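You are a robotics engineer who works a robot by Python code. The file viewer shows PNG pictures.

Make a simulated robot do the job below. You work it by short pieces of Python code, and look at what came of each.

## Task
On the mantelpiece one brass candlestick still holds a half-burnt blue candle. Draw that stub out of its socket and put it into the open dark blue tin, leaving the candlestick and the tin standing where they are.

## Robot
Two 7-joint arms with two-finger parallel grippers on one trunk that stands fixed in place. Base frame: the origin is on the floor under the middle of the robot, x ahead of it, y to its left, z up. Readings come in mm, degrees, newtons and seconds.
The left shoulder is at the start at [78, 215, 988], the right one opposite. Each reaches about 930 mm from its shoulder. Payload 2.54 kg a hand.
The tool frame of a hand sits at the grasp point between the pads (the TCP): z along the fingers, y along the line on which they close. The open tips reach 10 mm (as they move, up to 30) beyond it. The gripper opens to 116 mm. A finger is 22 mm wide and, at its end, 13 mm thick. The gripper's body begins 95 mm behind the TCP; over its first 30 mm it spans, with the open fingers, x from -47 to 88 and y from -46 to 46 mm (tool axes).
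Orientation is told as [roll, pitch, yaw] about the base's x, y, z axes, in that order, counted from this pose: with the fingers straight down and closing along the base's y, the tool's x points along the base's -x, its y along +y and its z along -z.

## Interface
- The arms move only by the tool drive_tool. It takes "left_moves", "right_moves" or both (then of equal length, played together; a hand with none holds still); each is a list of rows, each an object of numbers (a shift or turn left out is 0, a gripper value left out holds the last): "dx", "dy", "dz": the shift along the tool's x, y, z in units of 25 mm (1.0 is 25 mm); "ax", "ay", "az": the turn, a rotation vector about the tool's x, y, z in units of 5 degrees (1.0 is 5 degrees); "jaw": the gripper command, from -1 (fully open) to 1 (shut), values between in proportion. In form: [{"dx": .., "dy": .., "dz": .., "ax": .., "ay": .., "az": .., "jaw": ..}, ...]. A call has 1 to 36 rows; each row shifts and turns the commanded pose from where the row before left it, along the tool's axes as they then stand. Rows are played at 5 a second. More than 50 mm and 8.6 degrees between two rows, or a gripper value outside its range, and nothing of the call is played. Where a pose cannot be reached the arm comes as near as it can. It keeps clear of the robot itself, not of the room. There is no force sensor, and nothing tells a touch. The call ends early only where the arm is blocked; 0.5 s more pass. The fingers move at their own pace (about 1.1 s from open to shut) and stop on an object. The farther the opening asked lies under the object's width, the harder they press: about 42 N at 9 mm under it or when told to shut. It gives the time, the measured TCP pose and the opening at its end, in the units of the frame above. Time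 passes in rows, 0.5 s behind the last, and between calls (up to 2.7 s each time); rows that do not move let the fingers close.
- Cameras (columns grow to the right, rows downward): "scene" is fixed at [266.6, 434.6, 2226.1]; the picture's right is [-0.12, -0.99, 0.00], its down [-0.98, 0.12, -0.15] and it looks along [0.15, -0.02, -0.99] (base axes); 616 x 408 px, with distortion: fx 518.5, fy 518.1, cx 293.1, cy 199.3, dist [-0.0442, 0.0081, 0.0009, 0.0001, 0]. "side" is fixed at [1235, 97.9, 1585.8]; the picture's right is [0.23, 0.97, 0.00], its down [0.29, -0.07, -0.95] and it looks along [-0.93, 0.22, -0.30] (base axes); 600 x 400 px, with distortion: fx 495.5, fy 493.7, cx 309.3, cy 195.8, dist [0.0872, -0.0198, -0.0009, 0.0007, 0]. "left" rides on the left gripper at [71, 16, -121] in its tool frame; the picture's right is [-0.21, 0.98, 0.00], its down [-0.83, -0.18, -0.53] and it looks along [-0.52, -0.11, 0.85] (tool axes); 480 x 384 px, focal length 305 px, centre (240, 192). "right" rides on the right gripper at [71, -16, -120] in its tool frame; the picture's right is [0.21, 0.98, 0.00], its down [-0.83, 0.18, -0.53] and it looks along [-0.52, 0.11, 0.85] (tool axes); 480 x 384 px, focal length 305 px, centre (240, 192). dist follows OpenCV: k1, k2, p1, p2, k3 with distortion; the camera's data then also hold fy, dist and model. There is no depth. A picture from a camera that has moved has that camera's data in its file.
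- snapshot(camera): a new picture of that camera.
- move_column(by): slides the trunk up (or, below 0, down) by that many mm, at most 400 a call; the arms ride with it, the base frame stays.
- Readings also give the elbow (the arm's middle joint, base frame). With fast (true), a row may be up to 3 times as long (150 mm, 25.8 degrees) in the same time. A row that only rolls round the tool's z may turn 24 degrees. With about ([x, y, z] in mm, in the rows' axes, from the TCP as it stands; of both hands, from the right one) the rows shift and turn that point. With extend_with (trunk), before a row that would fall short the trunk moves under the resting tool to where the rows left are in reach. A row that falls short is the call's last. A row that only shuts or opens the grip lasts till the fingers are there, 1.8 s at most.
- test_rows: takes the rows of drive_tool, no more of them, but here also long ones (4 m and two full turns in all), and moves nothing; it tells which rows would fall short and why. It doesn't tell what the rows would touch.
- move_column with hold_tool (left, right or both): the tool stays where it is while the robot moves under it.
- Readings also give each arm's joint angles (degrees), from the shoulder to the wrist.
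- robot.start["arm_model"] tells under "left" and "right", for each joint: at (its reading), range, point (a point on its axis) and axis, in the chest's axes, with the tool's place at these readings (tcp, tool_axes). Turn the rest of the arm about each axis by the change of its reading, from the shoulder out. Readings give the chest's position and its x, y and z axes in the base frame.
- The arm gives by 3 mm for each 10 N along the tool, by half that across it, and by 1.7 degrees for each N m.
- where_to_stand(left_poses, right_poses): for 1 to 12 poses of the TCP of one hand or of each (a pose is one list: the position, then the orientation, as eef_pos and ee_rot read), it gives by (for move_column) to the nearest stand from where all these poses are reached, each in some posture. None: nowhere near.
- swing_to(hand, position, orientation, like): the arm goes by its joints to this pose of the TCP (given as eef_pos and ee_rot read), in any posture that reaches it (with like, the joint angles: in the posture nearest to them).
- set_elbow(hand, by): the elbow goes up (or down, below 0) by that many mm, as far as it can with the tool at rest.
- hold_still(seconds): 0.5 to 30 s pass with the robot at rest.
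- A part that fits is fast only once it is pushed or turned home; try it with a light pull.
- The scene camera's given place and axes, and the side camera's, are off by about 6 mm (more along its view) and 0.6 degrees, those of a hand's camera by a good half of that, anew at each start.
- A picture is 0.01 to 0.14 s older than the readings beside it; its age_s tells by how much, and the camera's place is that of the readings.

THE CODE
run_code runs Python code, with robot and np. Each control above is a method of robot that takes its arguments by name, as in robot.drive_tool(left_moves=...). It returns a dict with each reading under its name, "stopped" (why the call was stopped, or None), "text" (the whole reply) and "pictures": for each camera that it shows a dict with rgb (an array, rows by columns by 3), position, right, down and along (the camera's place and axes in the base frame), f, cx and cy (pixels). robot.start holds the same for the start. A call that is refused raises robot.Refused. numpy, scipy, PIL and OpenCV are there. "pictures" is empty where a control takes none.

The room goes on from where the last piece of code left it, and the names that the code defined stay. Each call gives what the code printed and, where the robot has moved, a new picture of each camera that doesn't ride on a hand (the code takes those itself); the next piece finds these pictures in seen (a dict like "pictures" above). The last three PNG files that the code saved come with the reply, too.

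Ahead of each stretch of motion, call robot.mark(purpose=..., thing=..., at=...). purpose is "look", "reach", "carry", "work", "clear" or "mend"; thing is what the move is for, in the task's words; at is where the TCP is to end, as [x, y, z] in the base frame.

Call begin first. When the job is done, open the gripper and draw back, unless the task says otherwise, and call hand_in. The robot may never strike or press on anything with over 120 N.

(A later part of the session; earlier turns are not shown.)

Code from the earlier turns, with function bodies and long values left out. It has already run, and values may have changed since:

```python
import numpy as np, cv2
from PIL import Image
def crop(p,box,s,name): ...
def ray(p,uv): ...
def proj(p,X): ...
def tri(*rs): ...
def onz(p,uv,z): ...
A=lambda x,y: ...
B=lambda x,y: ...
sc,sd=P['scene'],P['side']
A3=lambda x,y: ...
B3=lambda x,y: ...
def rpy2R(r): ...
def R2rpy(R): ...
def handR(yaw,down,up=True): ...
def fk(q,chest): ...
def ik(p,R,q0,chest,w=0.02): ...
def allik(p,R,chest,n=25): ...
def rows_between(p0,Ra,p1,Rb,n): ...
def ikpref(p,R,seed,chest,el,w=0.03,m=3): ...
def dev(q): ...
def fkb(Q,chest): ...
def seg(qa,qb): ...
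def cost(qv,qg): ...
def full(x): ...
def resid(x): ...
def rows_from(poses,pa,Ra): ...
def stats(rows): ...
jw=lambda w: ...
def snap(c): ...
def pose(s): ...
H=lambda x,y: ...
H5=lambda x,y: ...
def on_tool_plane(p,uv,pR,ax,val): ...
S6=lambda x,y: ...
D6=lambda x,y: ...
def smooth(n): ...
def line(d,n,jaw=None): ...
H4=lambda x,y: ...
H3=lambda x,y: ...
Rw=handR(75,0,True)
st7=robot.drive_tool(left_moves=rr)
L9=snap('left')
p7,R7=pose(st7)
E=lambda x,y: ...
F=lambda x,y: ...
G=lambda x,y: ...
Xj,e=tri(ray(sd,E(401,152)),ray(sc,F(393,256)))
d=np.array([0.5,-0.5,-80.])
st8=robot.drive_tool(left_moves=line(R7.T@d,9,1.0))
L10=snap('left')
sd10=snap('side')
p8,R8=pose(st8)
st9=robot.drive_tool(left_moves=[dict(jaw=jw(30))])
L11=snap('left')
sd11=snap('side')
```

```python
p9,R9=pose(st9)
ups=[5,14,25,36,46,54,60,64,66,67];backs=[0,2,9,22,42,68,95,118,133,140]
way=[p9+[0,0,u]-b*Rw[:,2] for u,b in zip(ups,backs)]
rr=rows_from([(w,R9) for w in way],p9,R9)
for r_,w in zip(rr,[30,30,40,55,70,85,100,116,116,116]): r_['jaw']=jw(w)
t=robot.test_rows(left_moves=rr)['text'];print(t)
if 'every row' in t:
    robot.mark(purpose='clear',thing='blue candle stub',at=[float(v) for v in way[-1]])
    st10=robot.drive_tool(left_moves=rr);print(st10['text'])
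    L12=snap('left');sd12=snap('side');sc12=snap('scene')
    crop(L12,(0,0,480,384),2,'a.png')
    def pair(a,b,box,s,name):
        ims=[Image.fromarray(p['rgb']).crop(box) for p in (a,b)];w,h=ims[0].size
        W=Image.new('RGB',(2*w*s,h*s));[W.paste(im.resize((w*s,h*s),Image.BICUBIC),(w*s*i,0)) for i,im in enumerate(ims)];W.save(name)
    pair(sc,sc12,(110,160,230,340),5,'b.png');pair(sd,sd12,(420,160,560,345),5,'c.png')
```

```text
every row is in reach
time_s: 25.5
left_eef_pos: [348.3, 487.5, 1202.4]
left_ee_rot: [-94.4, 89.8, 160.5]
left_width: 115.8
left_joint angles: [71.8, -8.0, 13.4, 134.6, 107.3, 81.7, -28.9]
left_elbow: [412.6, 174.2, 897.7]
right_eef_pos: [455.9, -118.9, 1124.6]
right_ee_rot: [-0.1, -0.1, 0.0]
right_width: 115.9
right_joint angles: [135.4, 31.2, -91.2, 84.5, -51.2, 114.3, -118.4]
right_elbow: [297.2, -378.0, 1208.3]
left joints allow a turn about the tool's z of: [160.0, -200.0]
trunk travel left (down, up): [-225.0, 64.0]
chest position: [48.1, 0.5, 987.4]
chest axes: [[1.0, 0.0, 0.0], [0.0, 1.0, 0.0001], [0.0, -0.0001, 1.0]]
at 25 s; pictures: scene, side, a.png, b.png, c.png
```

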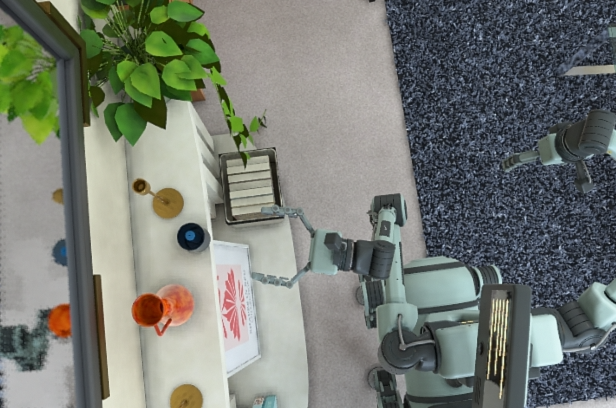

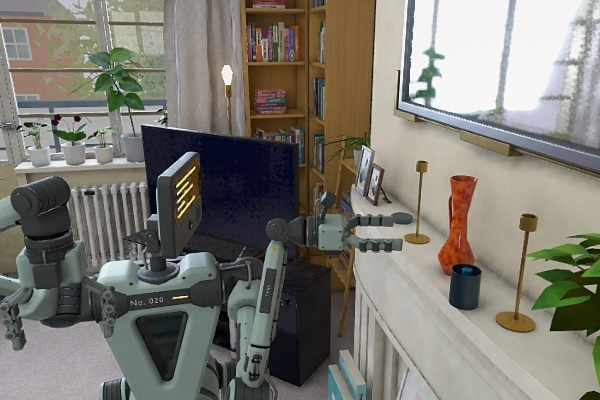

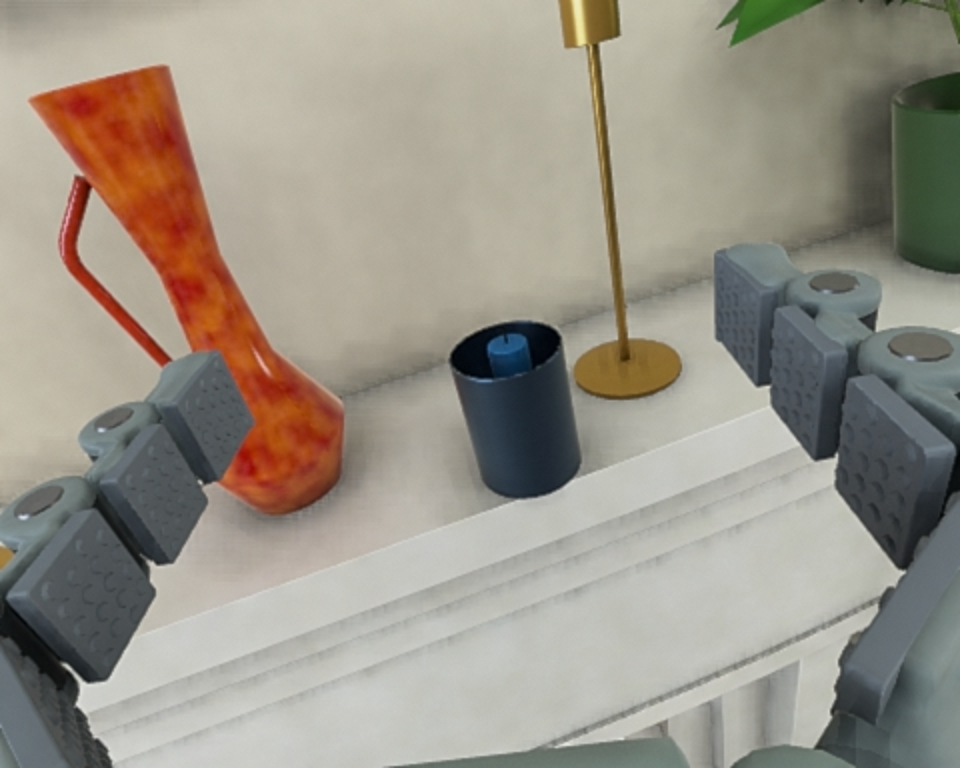

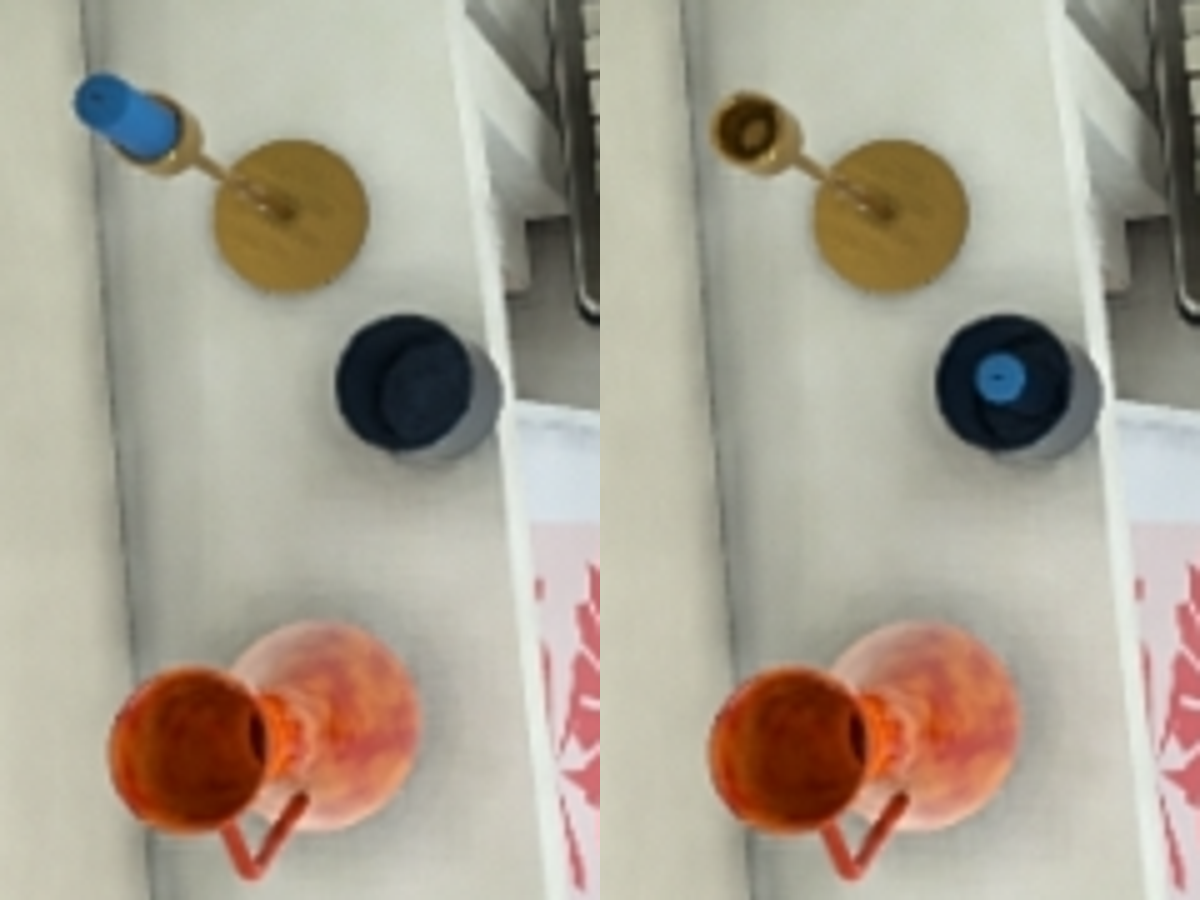

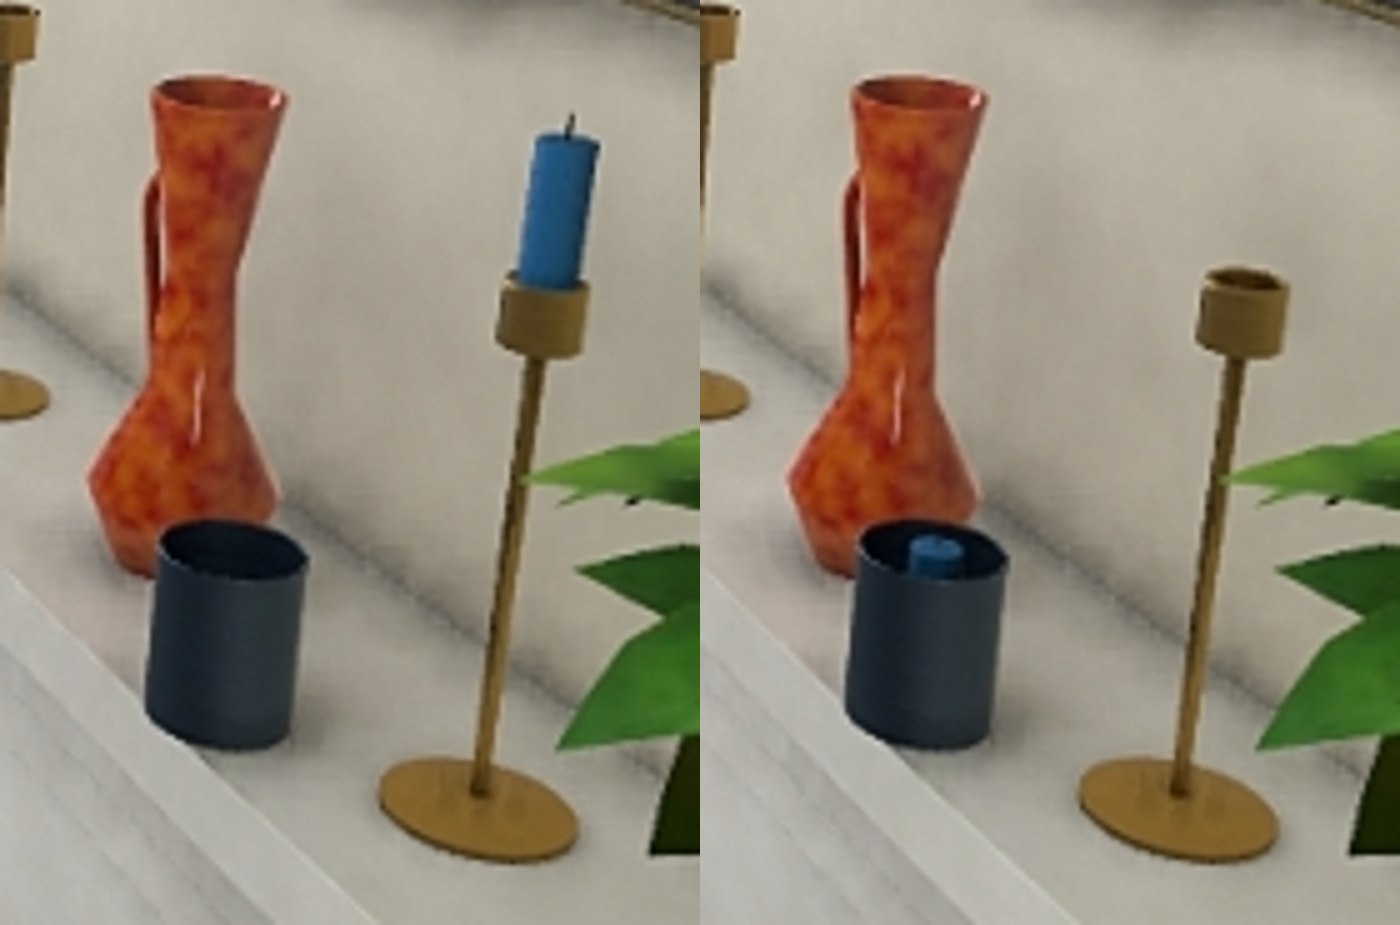

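Request:
hand_in()

```text
Handed in.
```

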